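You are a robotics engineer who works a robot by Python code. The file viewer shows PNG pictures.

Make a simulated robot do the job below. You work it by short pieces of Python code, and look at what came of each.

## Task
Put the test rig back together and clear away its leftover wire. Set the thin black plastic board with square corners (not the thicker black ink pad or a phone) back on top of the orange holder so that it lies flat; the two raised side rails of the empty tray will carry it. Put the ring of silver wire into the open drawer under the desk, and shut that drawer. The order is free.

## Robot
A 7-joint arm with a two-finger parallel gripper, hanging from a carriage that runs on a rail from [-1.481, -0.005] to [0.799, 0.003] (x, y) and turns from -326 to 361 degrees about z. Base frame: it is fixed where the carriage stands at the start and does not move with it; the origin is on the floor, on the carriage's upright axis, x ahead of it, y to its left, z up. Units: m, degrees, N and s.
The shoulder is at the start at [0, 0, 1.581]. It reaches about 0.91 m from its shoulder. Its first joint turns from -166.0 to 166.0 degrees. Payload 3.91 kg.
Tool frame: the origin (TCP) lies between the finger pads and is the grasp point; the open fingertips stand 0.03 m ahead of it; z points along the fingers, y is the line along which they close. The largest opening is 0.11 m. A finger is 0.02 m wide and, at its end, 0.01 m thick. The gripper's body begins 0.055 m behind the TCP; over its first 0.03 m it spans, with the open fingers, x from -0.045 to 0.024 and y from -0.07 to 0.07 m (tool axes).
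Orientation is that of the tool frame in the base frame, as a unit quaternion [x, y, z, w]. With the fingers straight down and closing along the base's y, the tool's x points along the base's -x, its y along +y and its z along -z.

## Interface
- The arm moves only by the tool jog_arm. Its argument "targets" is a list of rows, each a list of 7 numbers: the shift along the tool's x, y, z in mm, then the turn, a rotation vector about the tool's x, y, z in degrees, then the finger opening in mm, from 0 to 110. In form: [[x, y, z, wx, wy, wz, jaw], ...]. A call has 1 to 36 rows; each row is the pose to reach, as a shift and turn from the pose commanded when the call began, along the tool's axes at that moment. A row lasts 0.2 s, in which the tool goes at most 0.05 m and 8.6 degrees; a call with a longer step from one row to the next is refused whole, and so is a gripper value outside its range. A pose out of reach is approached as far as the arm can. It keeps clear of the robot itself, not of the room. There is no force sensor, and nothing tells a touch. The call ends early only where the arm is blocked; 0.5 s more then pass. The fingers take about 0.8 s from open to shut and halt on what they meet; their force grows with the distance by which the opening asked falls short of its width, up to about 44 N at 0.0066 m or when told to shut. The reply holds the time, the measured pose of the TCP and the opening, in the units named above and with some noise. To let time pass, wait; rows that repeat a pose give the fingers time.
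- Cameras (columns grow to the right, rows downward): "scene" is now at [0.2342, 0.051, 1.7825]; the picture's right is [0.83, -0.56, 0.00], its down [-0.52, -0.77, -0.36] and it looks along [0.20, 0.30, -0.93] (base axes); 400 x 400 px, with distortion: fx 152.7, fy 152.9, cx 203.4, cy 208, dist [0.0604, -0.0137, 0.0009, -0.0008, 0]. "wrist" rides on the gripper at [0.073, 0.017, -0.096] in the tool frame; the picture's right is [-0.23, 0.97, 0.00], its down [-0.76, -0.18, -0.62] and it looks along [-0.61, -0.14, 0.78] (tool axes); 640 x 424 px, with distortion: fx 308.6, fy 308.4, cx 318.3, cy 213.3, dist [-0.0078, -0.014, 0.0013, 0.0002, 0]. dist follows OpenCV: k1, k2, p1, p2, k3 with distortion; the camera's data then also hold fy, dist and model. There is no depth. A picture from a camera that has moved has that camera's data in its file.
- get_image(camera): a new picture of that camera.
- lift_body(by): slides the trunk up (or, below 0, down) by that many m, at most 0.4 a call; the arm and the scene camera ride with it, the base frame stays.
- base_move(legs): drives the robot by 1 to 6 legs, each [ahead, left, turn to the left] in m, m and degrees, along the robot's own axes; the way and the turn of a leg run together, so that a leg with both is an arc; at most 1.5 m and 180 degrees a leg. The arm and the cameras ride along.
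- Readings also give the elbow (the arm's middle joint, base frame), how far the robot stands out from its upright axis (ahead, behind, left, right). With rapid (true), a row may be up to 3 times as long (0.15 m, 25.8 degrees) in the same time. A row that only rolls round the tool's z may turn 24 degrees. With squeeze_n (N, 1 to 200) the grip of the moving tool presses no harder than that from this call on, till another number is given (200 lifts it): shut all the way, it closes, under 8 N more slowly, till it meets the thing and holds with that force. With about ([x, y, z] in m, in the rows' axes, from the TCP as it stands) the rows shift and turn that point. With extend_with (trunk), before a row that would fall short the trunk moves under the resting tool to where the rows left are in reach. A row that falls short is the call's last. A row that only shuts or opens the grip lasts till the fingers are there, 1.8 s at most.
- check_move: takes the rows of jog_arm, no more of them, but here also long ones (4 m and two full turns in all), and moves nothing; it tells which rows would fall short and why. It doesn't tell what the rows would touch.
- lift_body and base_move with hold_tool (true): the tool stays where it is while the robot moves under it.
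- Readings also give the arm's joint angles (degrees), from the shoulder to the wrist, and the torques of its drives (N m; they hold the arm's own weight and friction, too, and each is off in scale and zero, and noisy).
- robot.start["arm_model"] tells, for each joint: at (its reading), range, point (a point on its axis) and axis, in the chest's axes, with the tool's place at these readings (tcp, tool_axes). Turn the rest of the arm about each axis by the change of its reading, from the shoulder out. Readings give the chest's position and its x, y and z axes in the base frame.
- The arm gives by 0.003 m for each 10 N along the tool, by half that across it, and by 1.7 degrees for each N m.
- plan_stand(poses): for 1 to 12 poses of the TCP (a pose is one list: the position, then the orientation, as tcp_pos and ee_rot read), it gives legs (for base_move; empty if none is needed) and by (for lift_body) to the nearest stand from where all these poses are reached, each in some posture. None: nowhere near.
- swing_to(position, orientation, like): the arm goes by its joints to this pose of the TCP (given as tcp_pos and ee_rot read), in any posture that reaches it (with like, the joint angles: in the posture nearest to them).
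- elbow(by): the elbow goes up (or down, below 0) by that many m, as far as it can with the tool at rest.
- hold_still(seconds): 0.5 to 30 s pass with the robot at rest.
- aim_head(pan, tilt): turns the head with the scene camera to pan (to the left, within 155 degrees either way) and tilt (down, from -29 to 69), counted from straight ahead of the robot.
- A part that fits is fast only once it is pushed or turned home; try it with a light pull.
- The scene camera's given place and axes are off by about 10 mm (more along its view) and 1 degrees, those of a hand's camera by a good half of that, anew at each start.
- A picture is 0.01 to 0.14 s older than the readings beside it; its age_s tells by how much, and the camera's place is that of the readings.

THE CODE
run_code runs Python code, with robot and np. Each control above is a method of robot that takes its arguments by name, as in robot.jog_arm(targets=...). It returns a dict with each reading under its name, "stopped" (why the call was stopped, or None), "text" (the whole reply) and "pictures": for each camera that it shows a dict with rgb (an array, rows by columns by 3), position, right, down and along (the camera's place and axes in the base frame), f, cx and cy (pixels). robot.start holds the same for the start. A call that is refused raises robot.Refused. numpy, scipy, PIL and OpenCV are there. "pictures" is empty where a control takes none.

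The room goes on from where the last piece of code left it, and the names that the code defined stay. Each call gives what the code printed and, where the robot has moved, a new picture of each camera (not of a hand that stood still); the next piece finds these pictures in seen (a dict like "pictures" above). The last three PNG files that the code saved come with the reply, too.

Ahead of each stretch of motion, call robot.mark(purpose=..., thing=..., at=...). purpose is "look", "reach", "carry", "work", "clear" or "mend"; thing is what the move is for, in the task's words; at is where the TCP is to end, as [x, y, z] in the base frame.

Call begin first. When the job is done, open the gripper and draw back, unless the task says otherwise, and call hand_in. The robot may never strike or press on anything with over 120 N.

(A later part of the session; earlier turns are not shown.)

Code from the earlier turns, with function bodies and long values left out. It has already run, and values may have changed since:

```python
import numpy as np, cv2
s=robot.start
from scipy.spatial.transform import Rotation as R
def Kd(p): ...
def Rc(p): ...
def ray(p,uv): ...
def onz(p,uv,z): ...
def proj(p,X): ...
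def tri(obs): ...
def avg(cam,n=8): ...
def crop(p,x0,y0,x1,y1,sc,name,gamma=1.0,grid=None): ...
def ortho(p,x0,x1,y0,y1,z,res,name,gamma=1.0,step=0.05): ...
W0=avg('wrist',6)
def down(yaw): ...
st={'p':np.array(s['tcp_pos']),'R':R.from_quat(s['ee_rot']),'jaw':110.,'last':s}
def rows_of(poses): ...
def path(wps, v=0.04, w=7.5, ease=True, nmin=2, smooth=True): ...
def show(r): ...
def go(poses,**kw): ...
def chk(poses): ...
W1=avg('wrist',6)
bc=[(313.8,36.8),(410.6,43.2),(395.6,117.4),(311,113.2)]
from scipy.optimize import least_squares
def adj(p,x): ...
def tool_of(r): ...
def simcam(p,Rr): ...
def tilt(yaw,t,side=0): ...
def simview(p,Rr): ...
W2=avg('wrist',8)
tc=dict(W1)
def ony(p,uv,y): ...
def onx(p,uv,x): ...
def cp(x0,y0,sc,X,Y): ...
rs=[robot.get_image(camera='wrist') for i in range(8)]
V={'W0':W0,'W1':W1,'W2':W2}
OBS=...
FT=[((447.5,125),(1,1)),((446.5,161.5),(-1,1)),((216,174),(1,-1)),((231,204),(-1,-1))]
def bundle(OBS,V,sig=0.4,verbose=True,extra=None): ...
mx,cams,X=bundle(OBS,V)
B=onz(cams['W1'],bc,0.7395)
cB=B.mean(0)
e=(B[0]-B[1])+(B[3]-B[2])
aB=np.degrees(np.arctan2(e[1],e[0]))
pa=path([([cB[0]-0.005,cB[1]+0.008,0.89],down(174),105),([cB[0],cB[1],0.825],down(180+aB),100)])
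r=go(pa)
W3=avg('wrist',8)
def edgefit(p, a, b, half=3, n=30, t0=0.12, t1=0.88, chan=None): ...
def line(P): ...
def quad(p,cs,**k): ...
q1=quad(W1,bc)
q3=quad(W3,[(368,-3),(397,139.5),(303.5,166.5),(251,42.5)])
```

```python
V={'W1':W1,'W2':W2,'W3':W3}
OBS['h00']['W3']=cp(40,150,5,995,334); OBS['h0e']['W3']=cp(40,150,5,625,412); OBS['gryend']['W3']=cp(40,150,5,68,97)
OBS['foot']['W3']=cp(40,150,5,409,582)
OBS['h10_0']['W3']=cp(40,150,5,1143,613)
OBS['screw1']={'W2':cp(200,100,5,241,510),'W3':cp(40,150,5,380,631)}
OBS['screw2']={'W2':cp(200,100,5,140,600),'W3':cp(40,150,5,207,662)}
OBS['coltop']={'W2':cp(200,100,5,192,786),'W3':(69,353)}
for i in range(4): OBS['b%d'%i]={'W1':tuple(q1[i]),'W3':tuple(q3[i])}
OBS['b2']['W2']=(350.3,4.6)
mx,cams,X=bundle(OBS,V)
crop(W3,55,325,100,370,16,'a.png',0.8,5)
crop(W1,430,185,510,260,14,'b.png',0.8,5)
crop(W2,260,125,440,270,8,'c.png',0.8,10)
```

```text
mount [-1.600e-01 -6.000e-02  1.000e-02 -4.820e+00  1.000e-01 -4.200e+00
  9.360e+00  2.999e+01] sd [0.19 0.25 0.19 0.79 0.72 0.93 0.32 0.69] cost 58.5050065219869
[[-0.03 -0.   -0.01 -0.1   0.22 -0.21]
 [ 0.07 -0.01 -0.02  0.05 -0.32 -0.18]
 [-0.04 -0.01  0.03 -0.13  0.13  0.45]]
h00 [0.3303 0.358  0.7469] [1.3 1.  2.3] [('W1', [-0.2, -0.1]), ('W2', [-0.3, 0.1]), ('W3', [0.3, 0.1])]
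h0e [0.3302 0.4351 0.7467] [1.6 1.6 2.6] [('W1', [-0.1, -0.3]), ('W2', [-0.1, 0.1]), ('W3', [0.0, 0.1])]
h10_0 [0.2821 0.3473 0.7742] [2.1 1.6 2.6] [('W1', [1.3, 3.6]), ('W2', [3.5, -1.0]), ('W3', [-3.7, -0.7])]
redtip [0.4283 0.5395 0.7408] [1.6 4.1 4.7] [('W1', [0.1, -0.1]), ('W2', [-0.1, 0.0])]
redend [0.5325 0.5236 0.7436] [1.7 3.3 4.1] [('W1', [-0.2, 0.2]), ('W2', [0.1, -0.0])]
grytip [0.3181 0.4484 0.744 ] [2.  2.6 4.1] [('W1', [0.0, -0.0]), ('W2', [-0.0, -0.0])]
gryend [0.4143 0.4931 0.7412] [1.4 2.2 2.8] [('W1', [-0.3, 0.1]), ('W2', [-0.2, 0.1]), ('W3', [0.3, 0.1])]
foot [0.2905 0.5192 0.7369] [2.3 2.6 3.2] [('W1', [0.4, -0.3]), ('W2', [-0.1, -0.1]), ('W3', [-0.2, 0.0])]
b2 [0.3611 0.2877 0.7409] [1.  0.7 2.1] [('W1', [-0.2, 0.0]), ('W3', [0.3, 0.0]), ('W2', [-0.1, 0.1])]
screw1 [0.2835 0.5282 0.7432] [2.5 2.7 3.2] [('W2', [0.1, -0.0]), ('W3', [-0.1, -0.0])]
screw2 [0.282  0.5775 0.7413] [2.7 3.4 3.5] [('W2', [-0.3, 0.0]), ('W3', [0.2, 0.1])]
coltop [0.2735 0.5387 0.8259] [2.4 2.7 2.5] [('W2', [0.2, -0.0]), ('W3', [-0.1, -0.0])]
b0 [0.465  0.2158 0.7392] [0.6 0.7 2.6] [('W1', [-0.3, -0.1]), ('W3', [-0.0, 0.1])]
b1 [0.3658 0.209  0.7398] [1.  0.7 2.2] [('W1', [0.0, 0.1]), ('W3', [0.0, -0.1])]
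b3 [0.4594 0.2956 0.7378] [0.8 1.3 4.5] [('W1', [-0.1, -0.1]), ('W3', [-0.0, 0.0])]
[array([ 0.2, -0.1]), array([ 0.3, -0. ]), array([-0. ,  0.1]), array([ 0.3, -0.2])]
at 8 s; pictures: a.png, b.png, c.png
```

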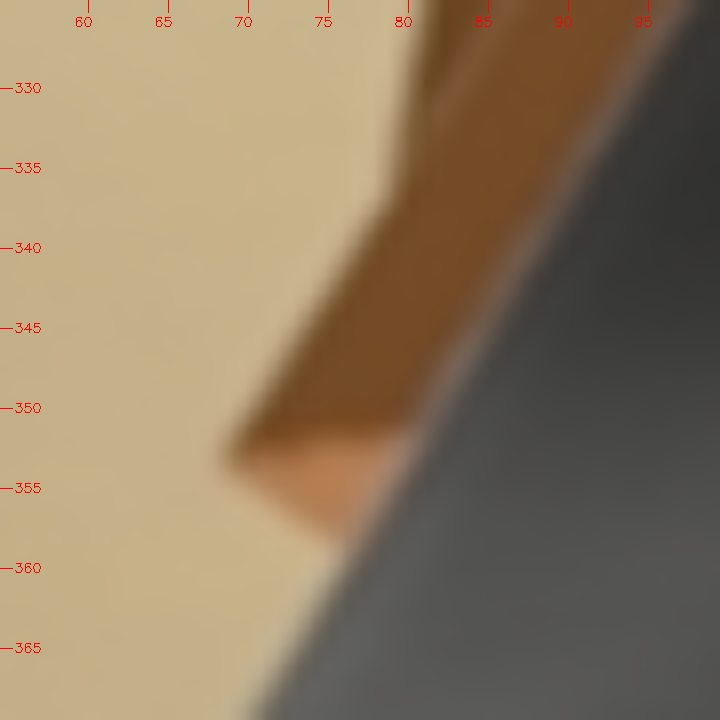

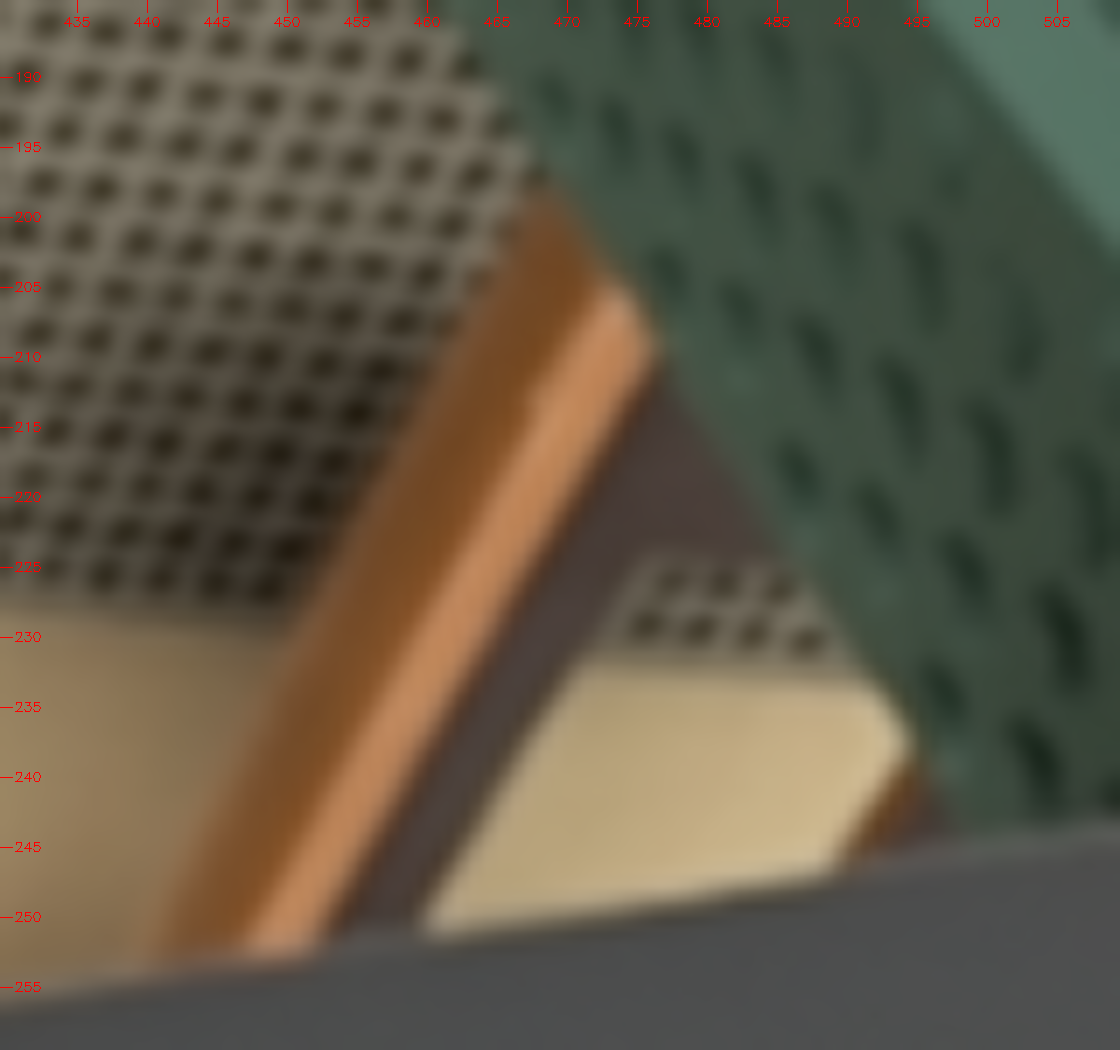

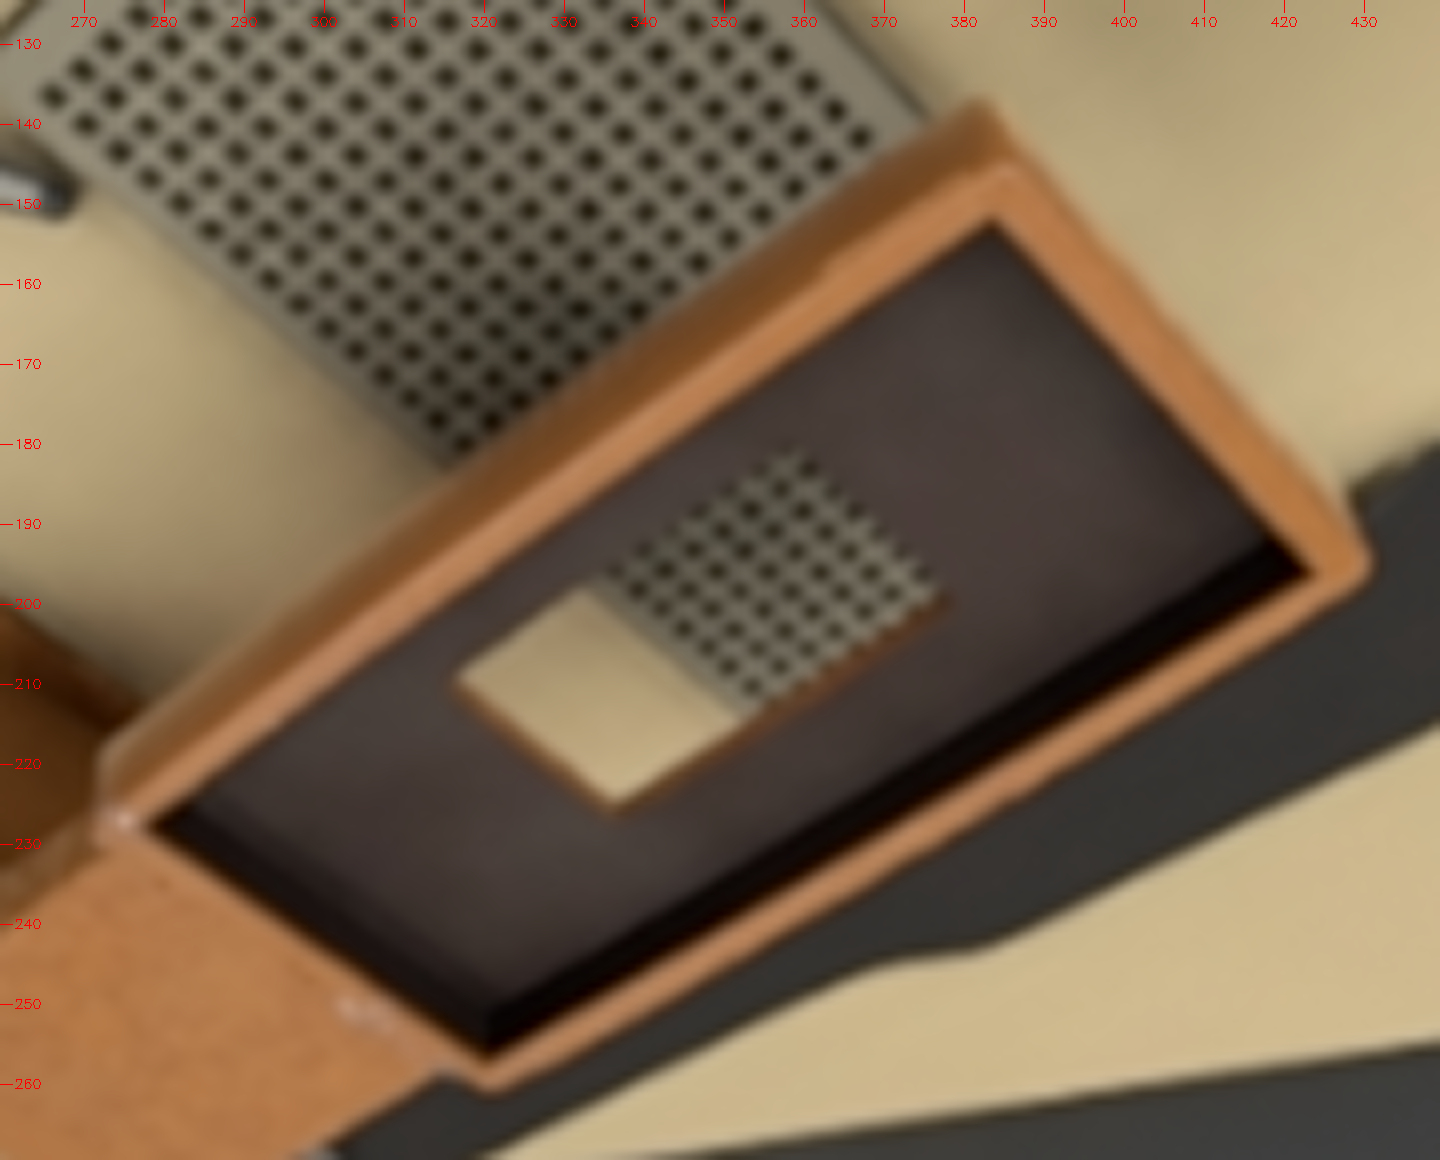

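```python
del OBS['h10_0']['W3']
OBS['notch']={'W1':cp(430,185,14,531,402),'W2':cp(260,125,8,820,268)}
OBS['holec']={'W1':cp(430,185,14,645,550),'W2':cp(260,125,8,793,445)}
mx,cams,X=bundle(OBS,V)
inner=[cp(260,125,8,*a) for a in [(993,217),(1313,573),(487,1058),(143,825)]]
outer=[cp(260,125,8,*a) for a in [(1005,160),(1378,570),(492,1095),(95,828)]]
l1=edgefit(W1,cp(430,185,14,655,360),cp(430,185,14,325,940),half=2,chan=[1,0,0]); l2=edgefit(W2,inner[0],inner[3],half=2,chan=[1,0,0])
for z in (0.82,0.825,0.83,0.835):
    A=onz(cams['W1'],l1,z);Bq=onz(cams['W2'],l2,z)
    print(z,np.polyval(np.polyfit(A[:,1],A[:,0],1),0.39).round(4),np.polyval(np.polyfit(Bq[:,1],Bq[:,0],1),0.39).round(4),np.polyfit(Bq[:,1],Bq[:,0],1)[0].round(4))
print(onz(cams['W2'],inner,0.827).round(4));print(onz(cams['W2'],outer,0.827).round(4))
B=onz(cams['W3'],q3,0.7395);print(B.round(4),[np.linalg.norm(B[i]-B[(i+1)%4]).round(4) for i in range(4)])
cB=B.mean(0); e=(B[0]-B[1])+(B[3]-B[2]); aB=np.degrees(np.arctan2(e[1],e[0])); print(cB,aB)
crop(W3,345,0,415,30,16,'a.png',0.6,5)
crop(W3,235,20,290,70,16,'b.png',0.4,5)
```

```text
mount [-0.3  -0.13 -0.05 -4.57 -0.3  -4.27  9.37 30.02] sd [0.18 0.25 0.18 0.78 0.71 0.92 0.32 0.69] cost 5.364389826728438
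[[-0.02  0.02 -0.03 -0.03  0.06 -0.13]
 [ 0.05 -0.01  0.   -0.02 -0.17 -0.07]
 [-0.04 -0.02  0.02 -0.08  0.1   0.18]]
h00 [0.3299 0.3586 0.7466] [1.3 1.  2.2] [('W1', [0.1, 0.0]), ('W2', [-0.1, -0.0]), ('W3', [0.1, 0.0])]
h0e [0.3298 0.4358 0.7467] [1.6 1.5 2.5] [('W1', [0.0, -0.1]), ('W2', [-0.0, 0.0]), ('W3', [-0.0, 0.0])]
h10_0 [0.2705 0.3581 0.7471] [1.9 1.4 3.1] [('W1', [-0.1, -0.0]), ('W2', [0.1, 0.1])]
redtip [0.4281 0.5413 0.74  ] [1.5 4.  4.6] [('W1', [0.1, -0.1]), ('W2', [-0.1, 0.0])]
redend [0.5325 0.5247 0.7434] [1.7 3.2 3.9] [('W1', [-0.1, 0.1]), ('W2', [0.1, -0.0])]
grytip [0.3171 0.4505 0.7419] [2.  2.6 4. ] [('W1', [0.1, -0.0]), ('W2', [-0.0, -0.0])]
gryend [0.414  0.4941 0.741 ] [1.4 2.1 2.7] [('W1', [-0.2, 0.2]), ('W2', [-0.2, 0.0]), ('W3', [0.3, 0.1])]
foot [0.2903 0.5197 0.7375] [2.3 2.5 3.1] [('W1', [0.5, -0.1]), ('W2', [0.0, -0.2]), ('W3', [-0.3, -0.1])]
b2 [0.3607 0.2883 0.7401] [1.  0.7 2.1] [('W1', [0.1, 0.1]), ('W3', [-0.1, -0.1]), ('W2', [0.1, -0.0])]
screw1 [0.2832 0.5288 0.7439] [2.4 2.6 3.1] [('W2', [0.2, -0.0]), ('W3', [-0.1, -0.0])]
screw2 [0.2817 0.5781 0.7421] [2.7 3.3 3.3] [('W2', [-0.2, 0.0]), ('W3', [0.2, 0.0])]
coltop [0.2735 0.5388 0.8269] [2.3 2.5 2.3] [('W2', [0.2, -0.0]), ('W3', [-0.2, -0.0])]
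b0 [0.4651 0.216  0.7402] [0.6 0.7 2.5] [('W1', [-0.2, -0.1]), ('W3', [-0.0, 0.1])]
b1 [0.3663 0.2092 0.7408] [1.  0.7 2.2] [('W1', [0.1, 0.1]), ('W3', [0.0, -0.1])]
b3 [0.4596 0.2954 0.7393] [0.8 1.3 4.4] [('W1', [-0.1, -0.1]), ('W3', [-0.0, 0.1])]
notch [0.2812 0.3501 0.8284] [1.7 1.1 2.3] [('W1', [-0.1, -0.0]), ('W2', [0.1, 0.1])]
holec [0.2581 0.3709 0.8185] [2.1 1.5 2.6] [('W1', [0.1, 0.0]), ('W2', [-0.1, -0.1])]
[array([0.1, 0.1]), array([0.2, 0.2]), array([-0.1,  0. ]), array([ 0.2, -0.3])]
0.82 0.2686 0.2698 0.0106
0.825 0.2723 0.2729 0.0106
0.83 0.276 0.276 0.0106
0.835 0.2798 0.2791 0.0106
[[0.2727 0.333  0.827 ]
 [0.2043 0.3337 0.827 ]
 [0.2065 0.4696 0.827 ]
 [0.274  0.4693 0.827 ]]
[[0.2776 0.328  0.827 ]
 [0.1992 0.3276 0.827 ]
 [0.1997 0.475  0.827 ]
 [0.278  0.4744 0.827 ]]
[[0.4651 0.2159 0.7395]
 [0.3656 0.209  0.7395]
 [0.3603 0.2883 0.7395]
 [0.4596 0.2953 0.7395]] [np.float64(0.0998), np.float64(0.0795), np.float64(0.0996), np.float64(0.0796)]
[0.41264764 0.25213783 0.7395    ] 3.9754769843457582
at 8 s; pictures: a.png, b.png
```

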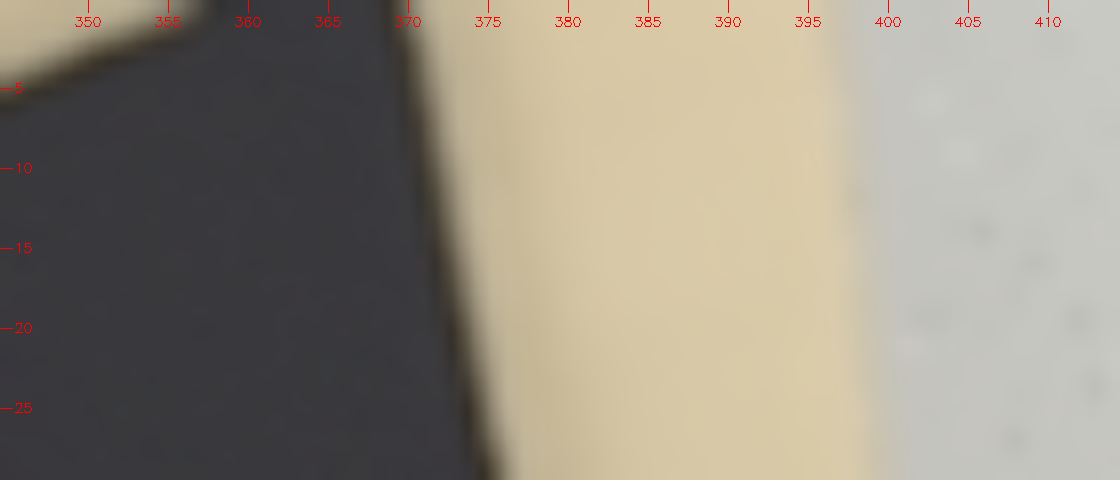

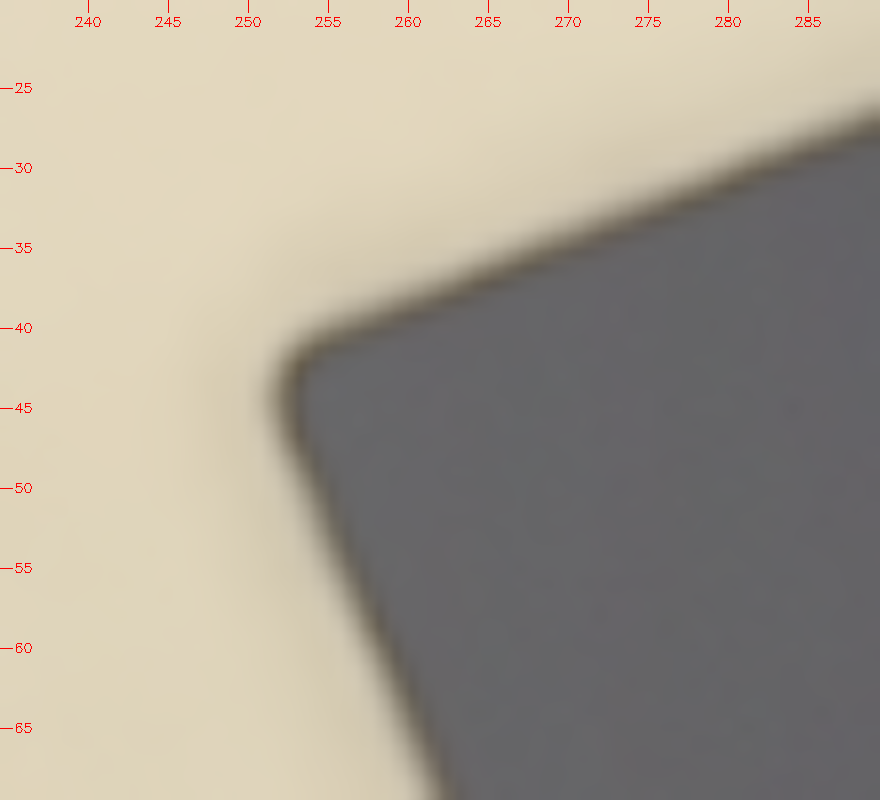

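```python
robot.mark(purpose='reach',thing='thin black plastic board',at=[cB[0],cB[1],0.767])
r=robot.lift_body(by=-0.21,hold_tool=True)
def sync(r):
    st['p']=np.array(r['tcp_pos']); st['R']=R.from_quat(r['ee_rot']); st['last']=r
show(r); sync(r); st['jaw']=101
print(r['text'])
pa=path([([cB[0],cB[1],0.80],down(180+aB),94),([cB[0],cB[1],0.7735],down(180+aB),92)],v=0.025)
print(len(pa)); c=chk(pa); print(c.keys())
```

```text
t 9.1 stopped None tcp [0.4102, 0.2572, 0.8661] grip 0.1011
 err mm [-1.6  5.1 41.1] rot err [ 0.23 -0.11 -5.35]
 q [-31.4, 42.7, -32.2, 2.1, 31.2, -44.3, -145.6] tau [0.53, 12.61, 0.26, 4.24, -0.67, 0.1, 0.14] elbow [0.2145, 0.153, 1.3381] chest [0.0001, -0.0008, 1.578]
time_s: 9.1
tcp_pos: [0.4102, 0.2572, 0.8661]
ee_rot: [1.0, -0.013, 0.001, -0.002]
grip_width: 0.1011
joint angles: [-31.4, 42.7, -32.2, 2.1, 31.2, -44.3, -145.6]
joint torques: [0.53, 12.61, 0.26, 4.24, -0.67, 0.1, 0.14]
elbow: [0.2145, 0.153, 1.3381]
out of reach, approached as far as the arm can: row 1
trunk travel left (down, up): [-0.5, 0.08]
robot x, y, heading: [-0.0004, -0.0006, 0.0]
stands out: [0.51, 0.1, 0.324, 0.097]
chest position: [0.0001, -0.0008, 1.578]
chest axes: [[1.0, 0.0, 0.0], [0.0, 1.0, 0.0], [0.0, 0.0, 1.0]]
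head pan, tilt: [56.2, 68.8]
6
would fall short: row 1, 2, 3, 4, 5, 6 (row 1: the arm is stretched; short by 0.005 m and 0.0 degrees; the last pose is in reach with the trunk moved by -0.2 m; with extend_with the robot looks for a place from which the rows are in reach)
dict_keys(['stopped', 'text', 'would fall short', 'pictures'])
at 9 s; pictures: scene, wrist
```

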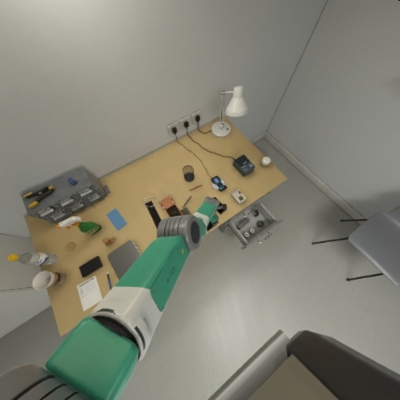

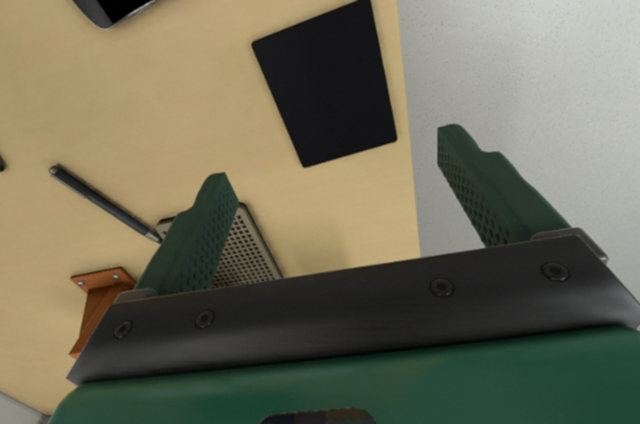

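```python
am=s['arm_model']; AT=np.array(am['at']); AP=np.array(am['point']); AA=np.array(am['axis']); AA/=np.linalg.norm(AA,axis=1)[:,None]; RG=np.array(am['range'])
def fk(q,chest=None,head=0):
    Rr=R.identity(); t=np.zeros(3); pts=[]
    for i in range(7):
        pts.append(Rr.apply(AP[i])+t)
        Ri=R.from_rotvec(AA[i]*(q[i]-AT[i]),degrees=True)
        t=t+Rr.apply(AP[i]-Ri.apply(AP[i])); Rr=Rr*Ri
    p=Rr.apply(am['tcp'])+t; Q=Rr*R.from_matrix(np.array(am['tool_axes']).T); pts=np.array(pts)
    if chest is not None:
        H=R.from_euler('z',head,degrees=True); p=H.apply(p)+chest; Q=H*Q; pts=H.apply(pts)+chest
    return p,Q,pts
def ik(p,Rr,q0,chest,head=0,w=0.002):
    def f(q):
        a,b,_=fk(q,chest,head); return np.r_[(a-p)*100,(b*Rr.inv()).as_rotvec()*30,(q-q0)*w]
    o=least_squares(f,np.clip(q0,RG[:,0]+.1,RG[:,1]-.1),bounds=(RG[:,0],RG[:,1])); return o.x,np.linalg.norm(o.fun[:6])
q=np.array(r['joint angles']); ch=np.array(r['chest position'])
print(fk(q,ch)[0],r['tcp_pos'])
for z in (0.866,0.87,0.875,0.88):
    q0=q.copy(); q0[3]=30; q0[1]-=12; q0[5]-=12
    qq,e=ik(np.array([cB[0],cB[1],z]),down(180+aB),q0,ch); print(z,qq.round(1),e)
for p in ([cB[0],cB[1],0.767],[0.241,0.4,0.86],[0.241,0.4,0.92]):
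    qq,e=ik(np.array(p),down(182),np.array([-25,20,-30,60,20,-80,-140.]),ch-[0,0,0.21]); print(p,qq.round(1),e)
```

```text
[0.40962503 0.25752327 0.86493778] [0.4102, 0.2572, 0.8661]
0.866 [ -22.    33.9  -35.1   23.2   23.2  -54.3 -145.8] 0.00014584413726848988
0.87 [ -20.4   32.3  -35.1   27.4   21.6  -56.6 -145.1] 0.00030663749721734077
0.875 [ -18.9   30.8  -35.    31.3   20.   -58.9 -144.7] 0.0005334390172655883
0.88 [ -17.8   29.5  -34.7   34.5   18.8  -60.9 -144.5] 0.0006582659283818378
[np.float64(0.41264763984588826), np.float64(0.2521378284669401), 0.767] [ -12.8   19.2  -27.2   67.     8.7  -84.3 -144.2] 0.0002629078129189159
[0.241, 0.4, 0.86] [ -32.1   16.2  -33.8   87.6    9.1 -101.1 -115.4] 0.0005162238191894893
[0.241, 0.4, 0.92] [ -32.3   18.1  -33.1   95.3   10.4 -110.4 -114.2] 0.000592044832102566
at 9 s; pictures: none, as the robot has not moved
```

```python
robot.mark(purpose='mend',thing='thin black plastic board',at=[cB[0],cB[1],0.87])
r=robot.swing_to(position=[float(cB[0]),float(cB[1]),0.87],orientation=down(180+aB).as_quat().tolist(),like=[-20.4,32.3,-35.1,27.4,21.6,-56.6,-145.1])
st['p']=np.array([cB[0],cB[1],0.87]); st['R']=down(180+aB); show(r)
if r['joint angles'][3]>18 and not r['stopped']:
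    robot.mark(purpose='reach',thing='thin black plastic board',at=[cB[0],cB[1],0.767])
    r=robot.lift_body(by=-0.19,hold_tool=True); show(r); print(r['text'])
W4=avg('wrist',6); W4['st']=r
```

```text
t 10.5 stopped None tcp [0.4116, 0.2516, 0.8692] grip 0.1011
 err mm [-1.  -0.5 -0.8] rot err [-0.24  0.22 -0.08]
 q [-21.2, 32.5, -33.4, 26.6, 20.6, -56.5, -145.5] tau [0.49, 11.31, -0.09, 6.09, -0.12, 0.15, 0.13] elbow [0.1952, 0.0959, 1.2935] chest [0.0, -0.0008, 1.5781]
t 13.8 stopped None tcp [0.4121, 0.2532, 0.8704] grip 0.1011
 err mm [-0.5  1.1  0.4] rot err [-0.12  0.11 -0.08]
 q [-4.5, 19.4, -36.0, 82.4, 11.3, -98.2, -143.3] tau [0.17, 9.59, 0.49, 8.21, -0.01, 0.11, 0.12] elbow [0.1422, 0.0325, 1.0627] chest [-0.0006, 0.0007, 1.3892]
time_s: 13.8
tcp_pos: [0.4121, 0.2532, 0.8704]
ee_rot: [0.999, 0.034, -0.001, 0.001]
grip_width: 0.1011
joint angles: [-4.5, 19.4, -36.0, 82.4, 11.3, -98.2, -143.3]
joint torques: [0.17, 9.59, 0.49, 8.21, -0.01, 0.11, 0.12]
elbow: [0.1422, 0.0325, 1.0627]
trunk travel left (down, up): [-0.31, 0.27]
robot x, y, heading: [-0.0004, -0.0006, 0.0]
stands out: [0.514, 0.094, 0.319, 0.094]
chest position: [-0.0006, 0.0007, 1.3892]
chest axes: [[1.0, 0.0, 0.0], [0.0, 1.0, 0.0], [0.0, 0.0, 1.0]]
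head pan, tilt: [56.2, 68.8]
at 14 s; pictures: scene, wrist
```

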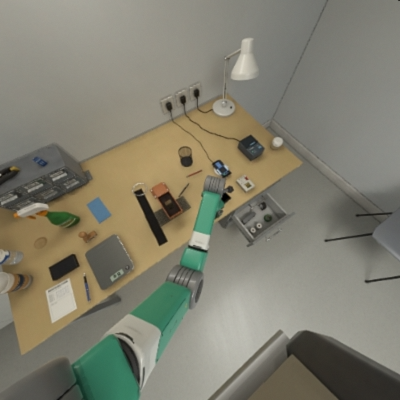

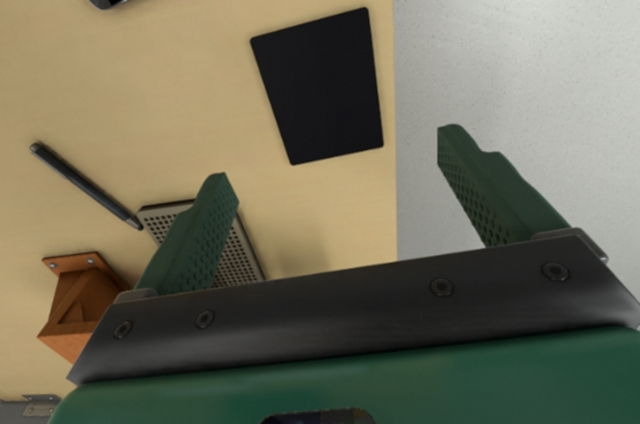

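```python
def cal(w): return adj(w,mx[:6])
q4=quad(W4,[(367,7),(384,146),(291,165),(250,39)]); B4=onz(cal(W4),q4,0.74); print(B4.round(4),B4.mean(0))
S2=avg('scene',10)
def run(pa,**kw):
    c=robot.check_move(targets=rows_of(pa))
    if c.get('would fall short'): print('NOT MOVED',c['text']); return None
    return go(pa,**kw)
pa=path([([cB[0],cB[1],0.775],down(180+aB),93)],v=0.028)
print(len(pa)); r=run(pa)
W5=avg('wrist',8); W5['st']=r
crop(W5,0,0,640,424,2,'a.png',0.7,40)
```

```text
[[0.4665 0.2161 0.74  ]
 [0.3677 0.2094 0.74  ]
 [0.3626 0.2882 0.74  ]
 [0.4612 0.2949 0.74  ]] [0.41452581 0.25213706 0.74      ]
6
t 15.7 stopped None tcp [0.4132, 0.2526, 0.7761] grip 0.0932
 err mm [0.6 0.5 1.1] rot err [ 0.11  0.12 -0.19]
 q [-7.4, 21.3, -36.5, 63.7, 12.7, -81.3, -143.8] tau [0.6, 10.08, 0.63, 7.89, -0.03, 0.02, 0.13] elbow [0.1508, 0.0439, 1.0713] chest [-0.0006, 0.0007, 1.3893]
at 16 s; pictures: scene, wrist, a.png
```

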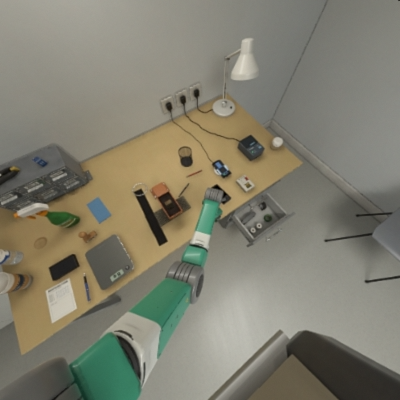

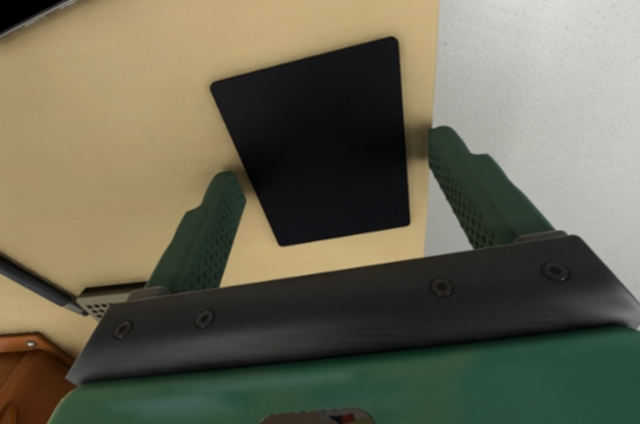

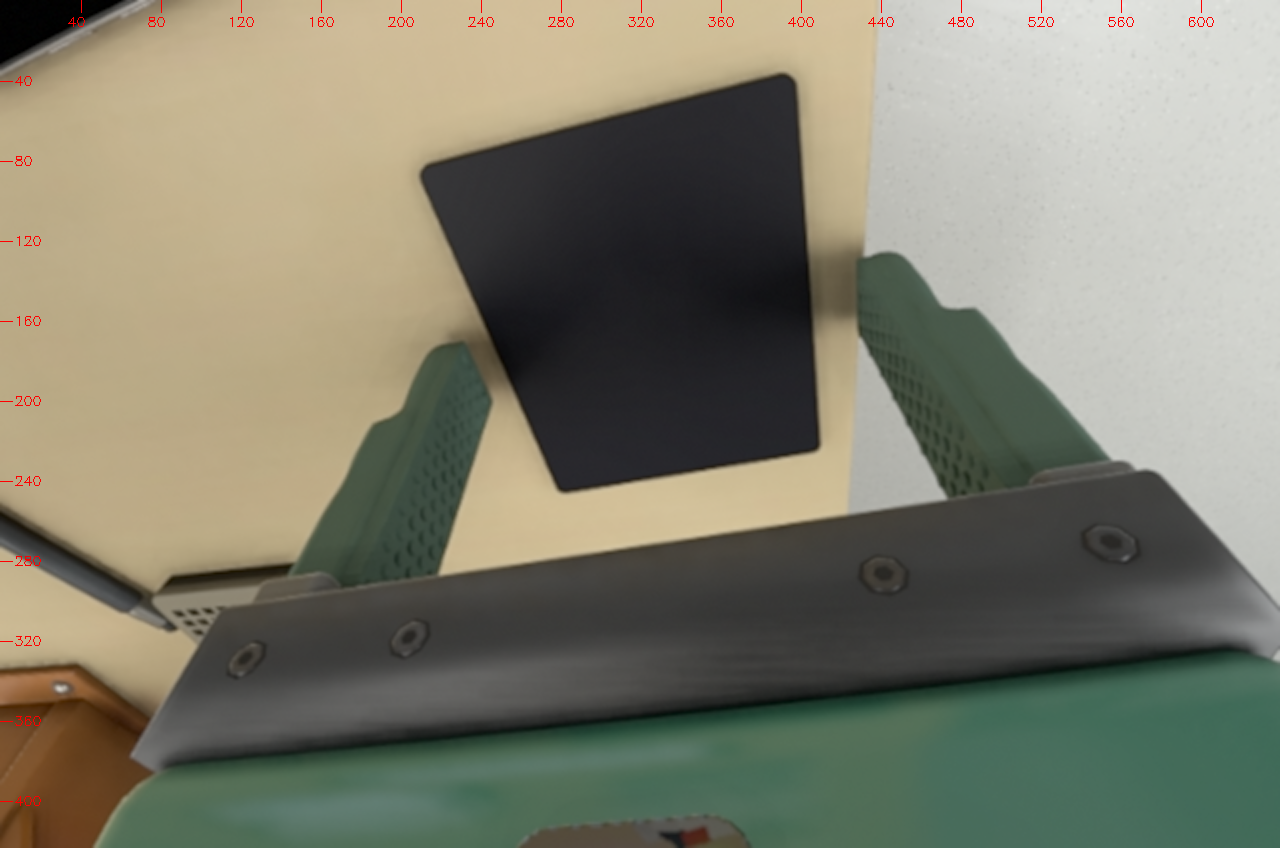

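```python
q5=quad(W5,[(397.5,34.5),(410,224),(279,246.5),(208,82.5)]); print(q5)
V={'W1':W1,'W2':W2,'W3':W3,'W4':W4,'W5':W5}
for i in range(4): OBS['b%d'%i]['W4']=tuple(q4[i]); OBS['b%d'%i]['W5']=tuple(q5[i])
OBS['screw1']['W5']=(30.8,343.6); OBS['screw1']['W4']=(89.7,261); OBS['screw2']['W4']=(55,266)
def bundle(OBS,V,sig=0.4,verbose=True,extra=None,sr=0.1,sp=0.7):
    names=list(OBS); vn=list(V)
    X0=np.array([tri([(V[v],uv) for v,uv in OBS[n].items()])[0] for n in names])
    def unpack(x):
        cams={v:adj(adj(V[v],x[:6]),x[8+6*i:14+6*i]) for i,v in enumerate(vn)}
        return cams,dict(zip(names,x[8+6*len(vn):].reshape(-1,3)))
    def f(x):
        cams,X=unpack(x); e=[x[:3]/0.6,x[3:6]/5,[(x[6]-9)/2,(x[7]-30)/0.7]]
        d=x[8:8+6*len(vn)].reshape(-1,6); e+= [(d[:,:3]/sr).ravel(),(d[:,3:]/sp).ravel()]
        t=adj(tc,x[:6])
        for uv,(a,b) in FT: e.append((proj(t,[a*x[6]/1000,b*0.055,x[7]/1000])[0]-uv)/1.2)
        for v in vn:
            ns=[n for n in names if v in OBS[n]]
            e.append(((proj(cams[v],[X[n] for n in ns])-[OBS[n][v] for n in ns])/sig).ravel())
        if extra: e.append(extra(cams,X))
        return np.concatenate(e)
    o=least_squares(f,np.r_[np.zeros(6),9,30,np.zeros(6*len(vn)),X0.ravel()],x_scale='jac',loss='soft_l1',f_scale=2,max_nfev=40)
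    cams,X=unpack(o.x); C=np.linalg.inv(o.jac.T@o.jac); sd=np.sqrt(np.diag(C))
    if verbose:
        np.set_printoptions(suppress=True)
        print('mount',o.x[:8].round(2),'sd',sd[:8].round(2),'cost',o.cost); print(o.x[8:8+6*len(vn)].reshape(-1,6).round(2))
        sdx=sd[8+6*len(vn):].reshape(-1,3)
        for i,n in enumerate(names): print(n,X[n].round(4),(sdx[i]*1000).round(1),[(v,(proj(cams[v],X[n])[0]-uv).round(1).tolist()) for v,uv in OBS[n].items()])
    return o.x[:8],cams,X
mx,cams,X=bundle(OBS,V)
crop(W5,195,60,275,130,14,'a.png',0.5,10)
crop(W5,65,270,165,330,12,'b.png',0.6,10)
```

```text
[[397.50333937  33.68372648]
 [410.27771863 225.14381331]
 [279.18287435 246.76795595]
 [206.45111658  82.73654961]]
mount [-0.36 -0.38 -0.15 -3.73 -0.47 -4.14  9.36 30.03] sd [0.19 0.27 0.2  0.81 0.72 0.92 0.32 0.69] cost 14.715882223781446
[[-0.05  0.05 -0.04  0.01  0.26 -0.24]
 [ 0.08  0.01 -0.04 -0.18 -0.42 -0.07]
 [ 0.01  0.01 -0.01 -0.63 -0.33  0.31]
 [-0.05 -0.04  0.03 -0.16  0.72 -0.04]
 [-0.01 -0.04  0.05  0.86 -0.09  0.08]]
h00 [0.3307 0.3591 0.7468] [1.4 1.  2.1] [('W1', [0.1, 0.0]), ('W2', [-0.2, -0.0]), ('W3', [0.1, 0.0])]
h0e [0.3307 0.4361 0.7473] [1.6 1.5 2.3] [('W1', [0.1, -0.1]), ('W2', [-0.1, -0.0]), ('W3', [-0.0, 0.0])]
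h10_0 [0.2714 0.3587 0.7472] [2.  1.5 3.1] [('W1', [-0.1, -0.0]), ('W2', [0.1, 0.1])]
redtip [0.429  0.5418 0.7408] [1.7 4.  4.6] [('W1', [0.1, -0.1]), ('W2', [-0.1, 0.0])]
redend [0.5332 0.5249 0.7446] [1.8 3.3 3.9] [('W1', [-0.1, 0.1]), ('W2', [0.1, -0.0])]
grytip [0.318  0.451  0.7423] [2.  2.6 3.9] [('W1', [0.1, -0.0]), ('W2', [-0.1, -0.0])]
gryend [0.4148 0.4943 0.742 ] [1.5 2.1 2.6] [('W1', [-0.1, 0.2]), ('W2', [-0.2, 0.0]), ('W3', [0.2, 0.0])]
foot [0.2915 0.5196 0.7387] [2.4 2.5 2.9] [('W1', [0.5, 0.0]), ('W2', [0.0, -0.2]), ('W3', [-0.2, -0.1])]
b2 [0.3614 0.289  0.7402] [1.  0.7 1.7] [('W1', [0.0, 0.1]), ('W3', [-0.1, -0.0]), ('W2', [-0.1, -0.0]), ('W4', [0.2, 0.2]), ('W5', [0.0, -0.1])]
screw1 [0.2841 0.5294 0.7446] [2.3 2.1 2.5] [('W2', [0.1, 0.1]), ('W3', [-0.3, -0.1]), ('W5', [-0.3, -0.1]), ('W4', [0.6, 0.0])]
screw2 [0.2829 0.5769 0.7439] [2.7 3.1 3. ] [('W2', [0.2, -0.1]), ('W3', [0.7, 0.2]), ('W4', [-1.0, -0.3])]
coltop [0.2745 0.5385 0.8278] [2.4 2.5 2.2] [('W2', [0.2, -0.0]), ('W3', [-0.1, -0.0])]
b0 [0.4656 0.2167 0.7398] [0.6 0.6 1.9] [('W1', [-0.2, -0.1]), ('W3', [0.0, 0.0]), ('W4', [-0.1, -0.0]), ('W5', [-0.0, 0.1])]
b1 [0.3667 0.2101 0.7401] [0.9 0.7 1.6] [('W1', [0.1, 0.3]), ('W3', [-0.2, 0.1]), ('W4', [0.2, 0.0]), ('W5', [0.2, -0.2])]
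b3 [0.4603 0.2958 0.7396] [0.7 0.8 2.2] [('W1', [-0.2, -0.2]), ('W3', [-0.1, -0.2]), ('W4', [-0.2, 0.2]), ('W5', [0.1, 0.1])]
notch [0.2822 0.3502 0.8288] [1.8 1.2 2.3] [('W1', [-0.2, -0.0]), ('W2', [0.1, 0.1])]
holec [0.259  0.371  0.8189] [2.1 1.5 2.6] [('W1', [0.1, 0.0]), ('W2', [-0.1, -0.1])]
at 16 s; pictures: a.png, b.png
```

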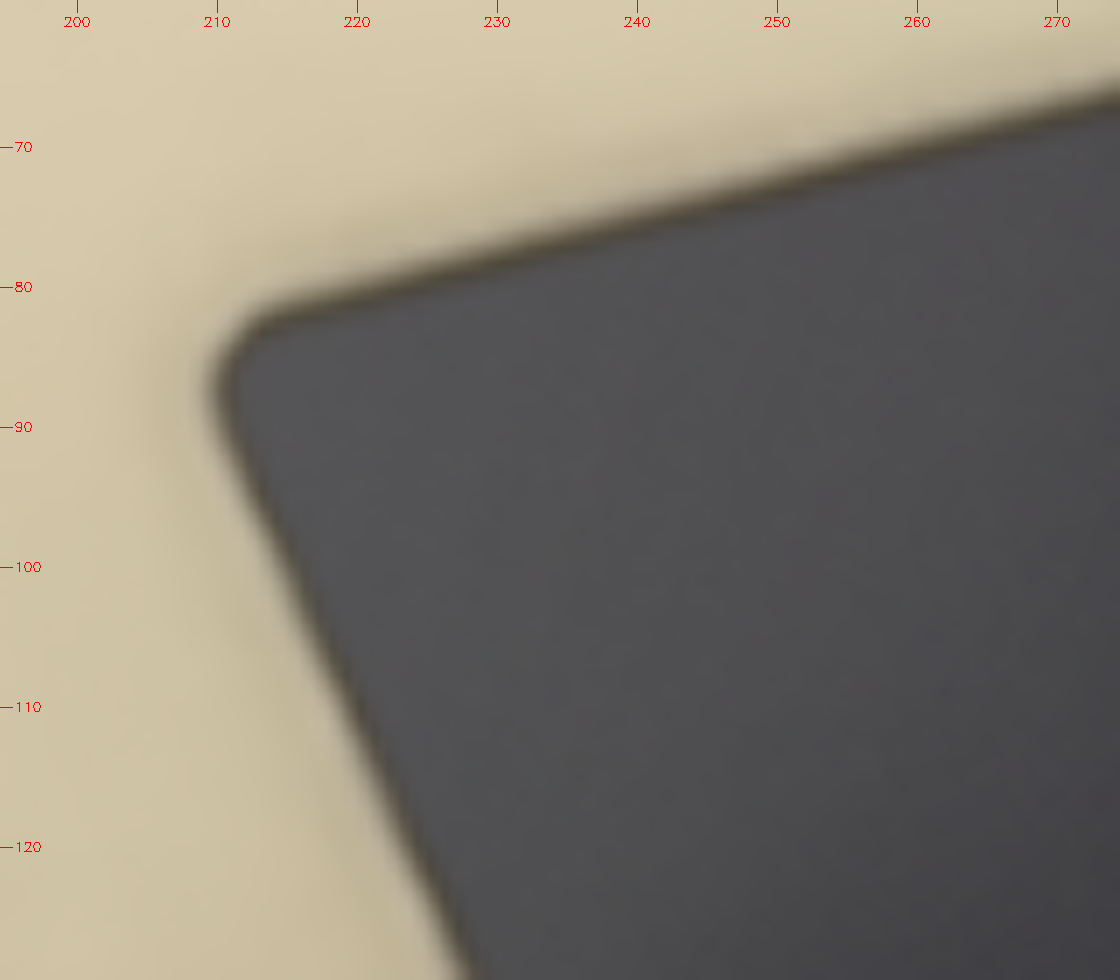

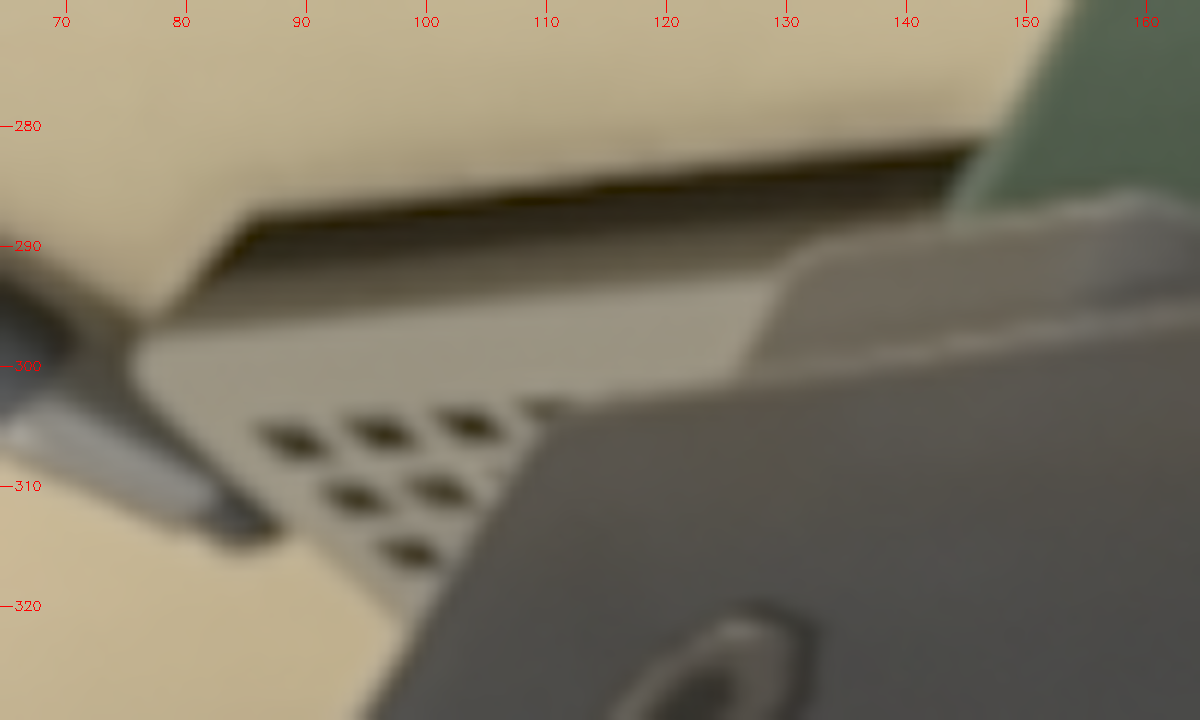

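```python
Rg=down(180+aB); g=np.array([0.4132,0.2525,0.0])
pa=[(g+[0,0,0.770],Rg,89),(g+[0,0,0.767],Rg,87),(g+[0,0,0.7655],Rg,86)]
r=run(pa)
W6=avg('wrist',6); W6['st']=r
q6=quad(W6,[(402,39),(412,234),(276,256),(201,88)]); print(q6, onz(cal(W6),q6,0.74).round(4))
crop(W6,160,20,520,280,3,'a.png',0.7,20)
```

```text
t 16.9 stopped None tcp [0.4151, 0.2539, 0.7712] grip 0.0852
 err mm [1.9 1.4 5.7] rot err [-0.   -0.   -0.19]
 q [-8.0, 21.8, -36.6, 61.9, 13.0, -80.1, -143.7] tau [0.89, 7.03, 0.0, 4.52, -0.62, 0.73, 0.2] elbow [0.1546, 0.0422, 1.0715] chest [-0.0004, 0.0009, 1.3893]
[[403.41981611  38.53775436]
 [414.348455   232.36351703]
 [276.38479566 254.83353403]
 [203.1577038   89.62514851]] [[0.467  0.2167 0.74  ]
 [0.3675 0.2098 0.74  ]
 [0.3618 0.2915 0.74  ]
 [0.4614 0.2973 0.74  ]]
at 17 s; pictures: scene, wrist, a.png
```

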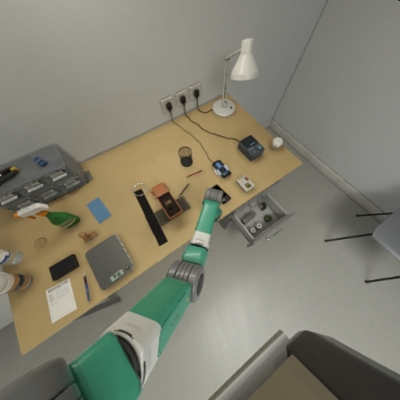

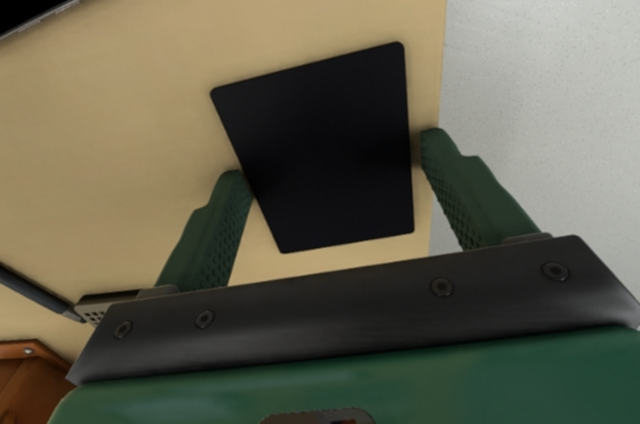

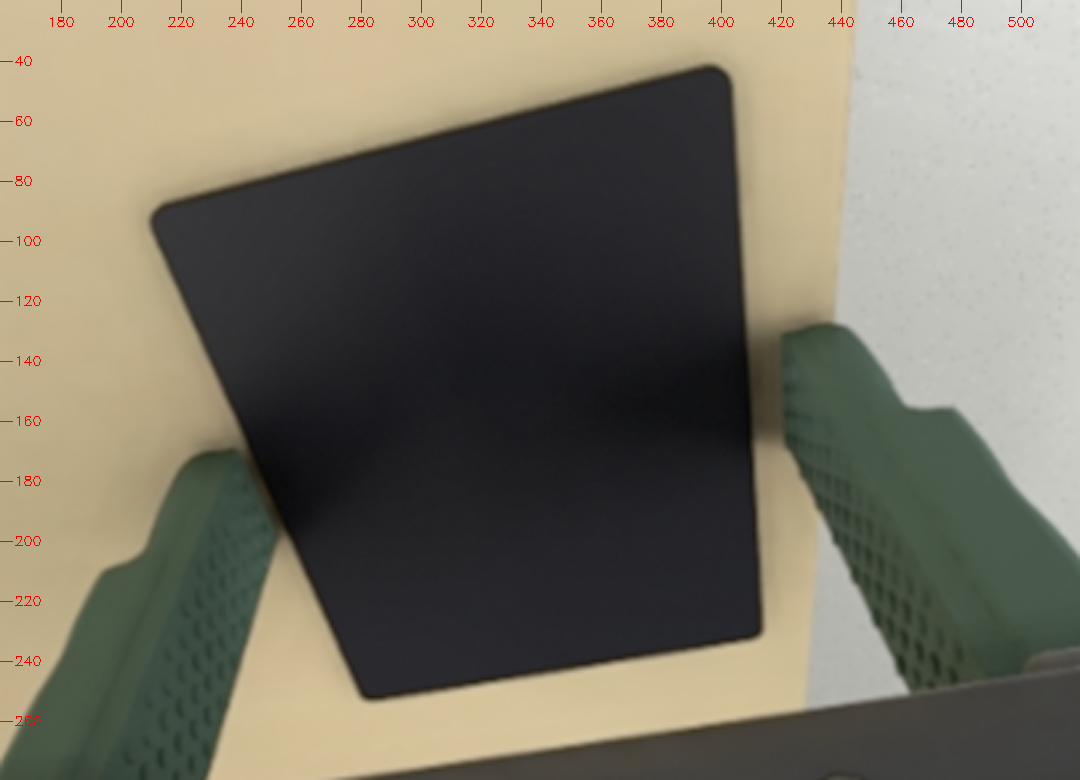

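```python
pa=[(g+[0,0,0.769],Rg,84),(g+[0,0,0.7695],Rg,78),(g+[0,0,0.7695],Rg,0)]
r=run(pa,squeeze_n=18)
W7=avg('wrist',6); W7['st']=r
crop(W7,160,20,520,280,3,'a.png',0.7,20)
```

```text
t 17.9 stopped None tcp [0.4144, 0.2533, 0.7694] grip 0.0791
 err mm [ 1.2  0.8 -0.1] rot err [-0.   -0.   -0.31]
 q [-7.8, 21.5, -36.6, 62.4, 12.8, -80.2, -143.6] tau [0.48, 9.97, 0.5, 7.89, -0.17, 0.07, 0.08] elbow [0.1565, 0.0443, 1.0725] chest [-0.0006, 0.0007, 1.3892]
at 18 s; pictures: scene, wrist, a.png
```

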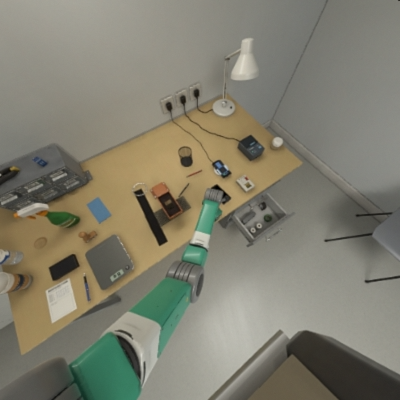

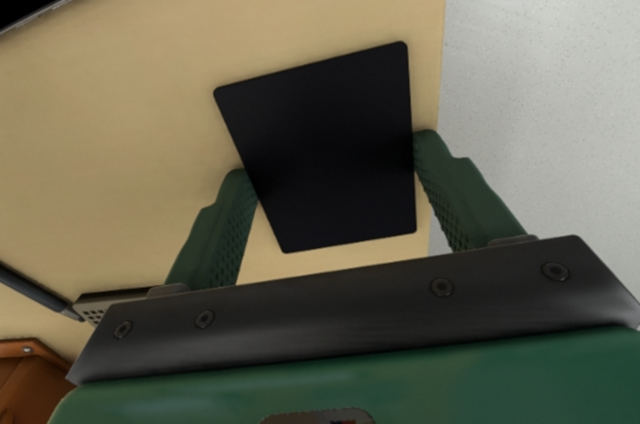

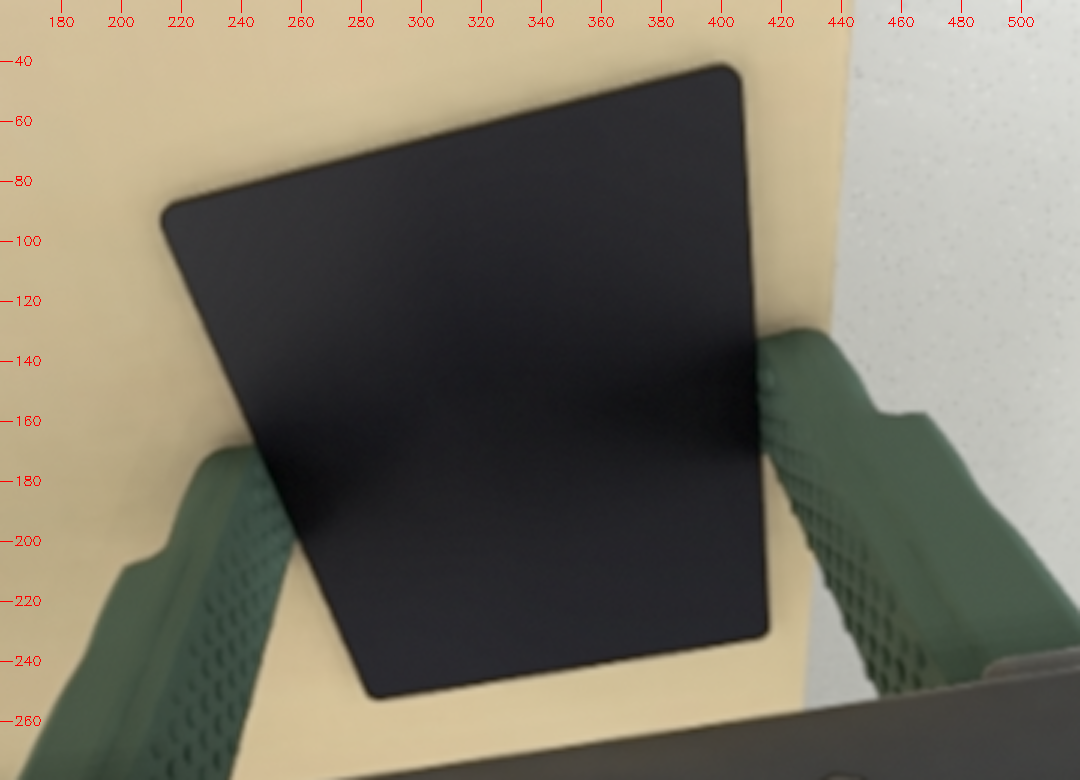

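```python
robot.mark(purpose='carry',thing='thin black plastic board',at=[0.242,0.400,0.861])
pa=[(g+[0,0,0.773],Rg,0),(g+[0,0,0.783],Rg,0),(g+[-0.001,0.001,0.800],Rg,0),(g+[-0.003,0.003,0.815],Rg,0)]
r=run(pa)
W8=avg('wrist',6); W8['st']=r
q7=quad(W7,[(406,38.5),(417,232),(279,255),(207,89.5)],t0=0.08,t1=0.3); q8=quad(W8,[(406,38.5),(417,232),(279,255),(207,89.5)],t0=0.08,t1=0.3); print(q7,q8)
crop(W8,160,20,520,280,3,'a.png',0.7,20)
```

```text
t 19.2 stopped None tcp [0.4093, 0.2561, 0.8156] grip 0.0788
 err mm [-0.9  0.6  0.6] rot err [-0.   -0.   -0.19]
 q [-6.0, 19.6, -36.7, 72.9, 11.6, -88.9, -143.0] tau [0.16, 9.79, 0.57, 8.01, 0.07, 0.09, 0.12] elbow [0.1438, 0.0382, 1.065] chest [-0.0005, 0.0007, 1.3893]
[[406.73538948  37.33527797]
 [417.32020796 232.07343919]
 [282.47837118 254.30307869]
 [206.11807735  89.37962638]] [[406.73429878  38.0023266 ]
 [417.20394834 232.07103964]
 [282.72178248 254.24573573]
 [204.9911297   90.04410307]]
at 19 s; pictures: scene, wrist, a.png
```

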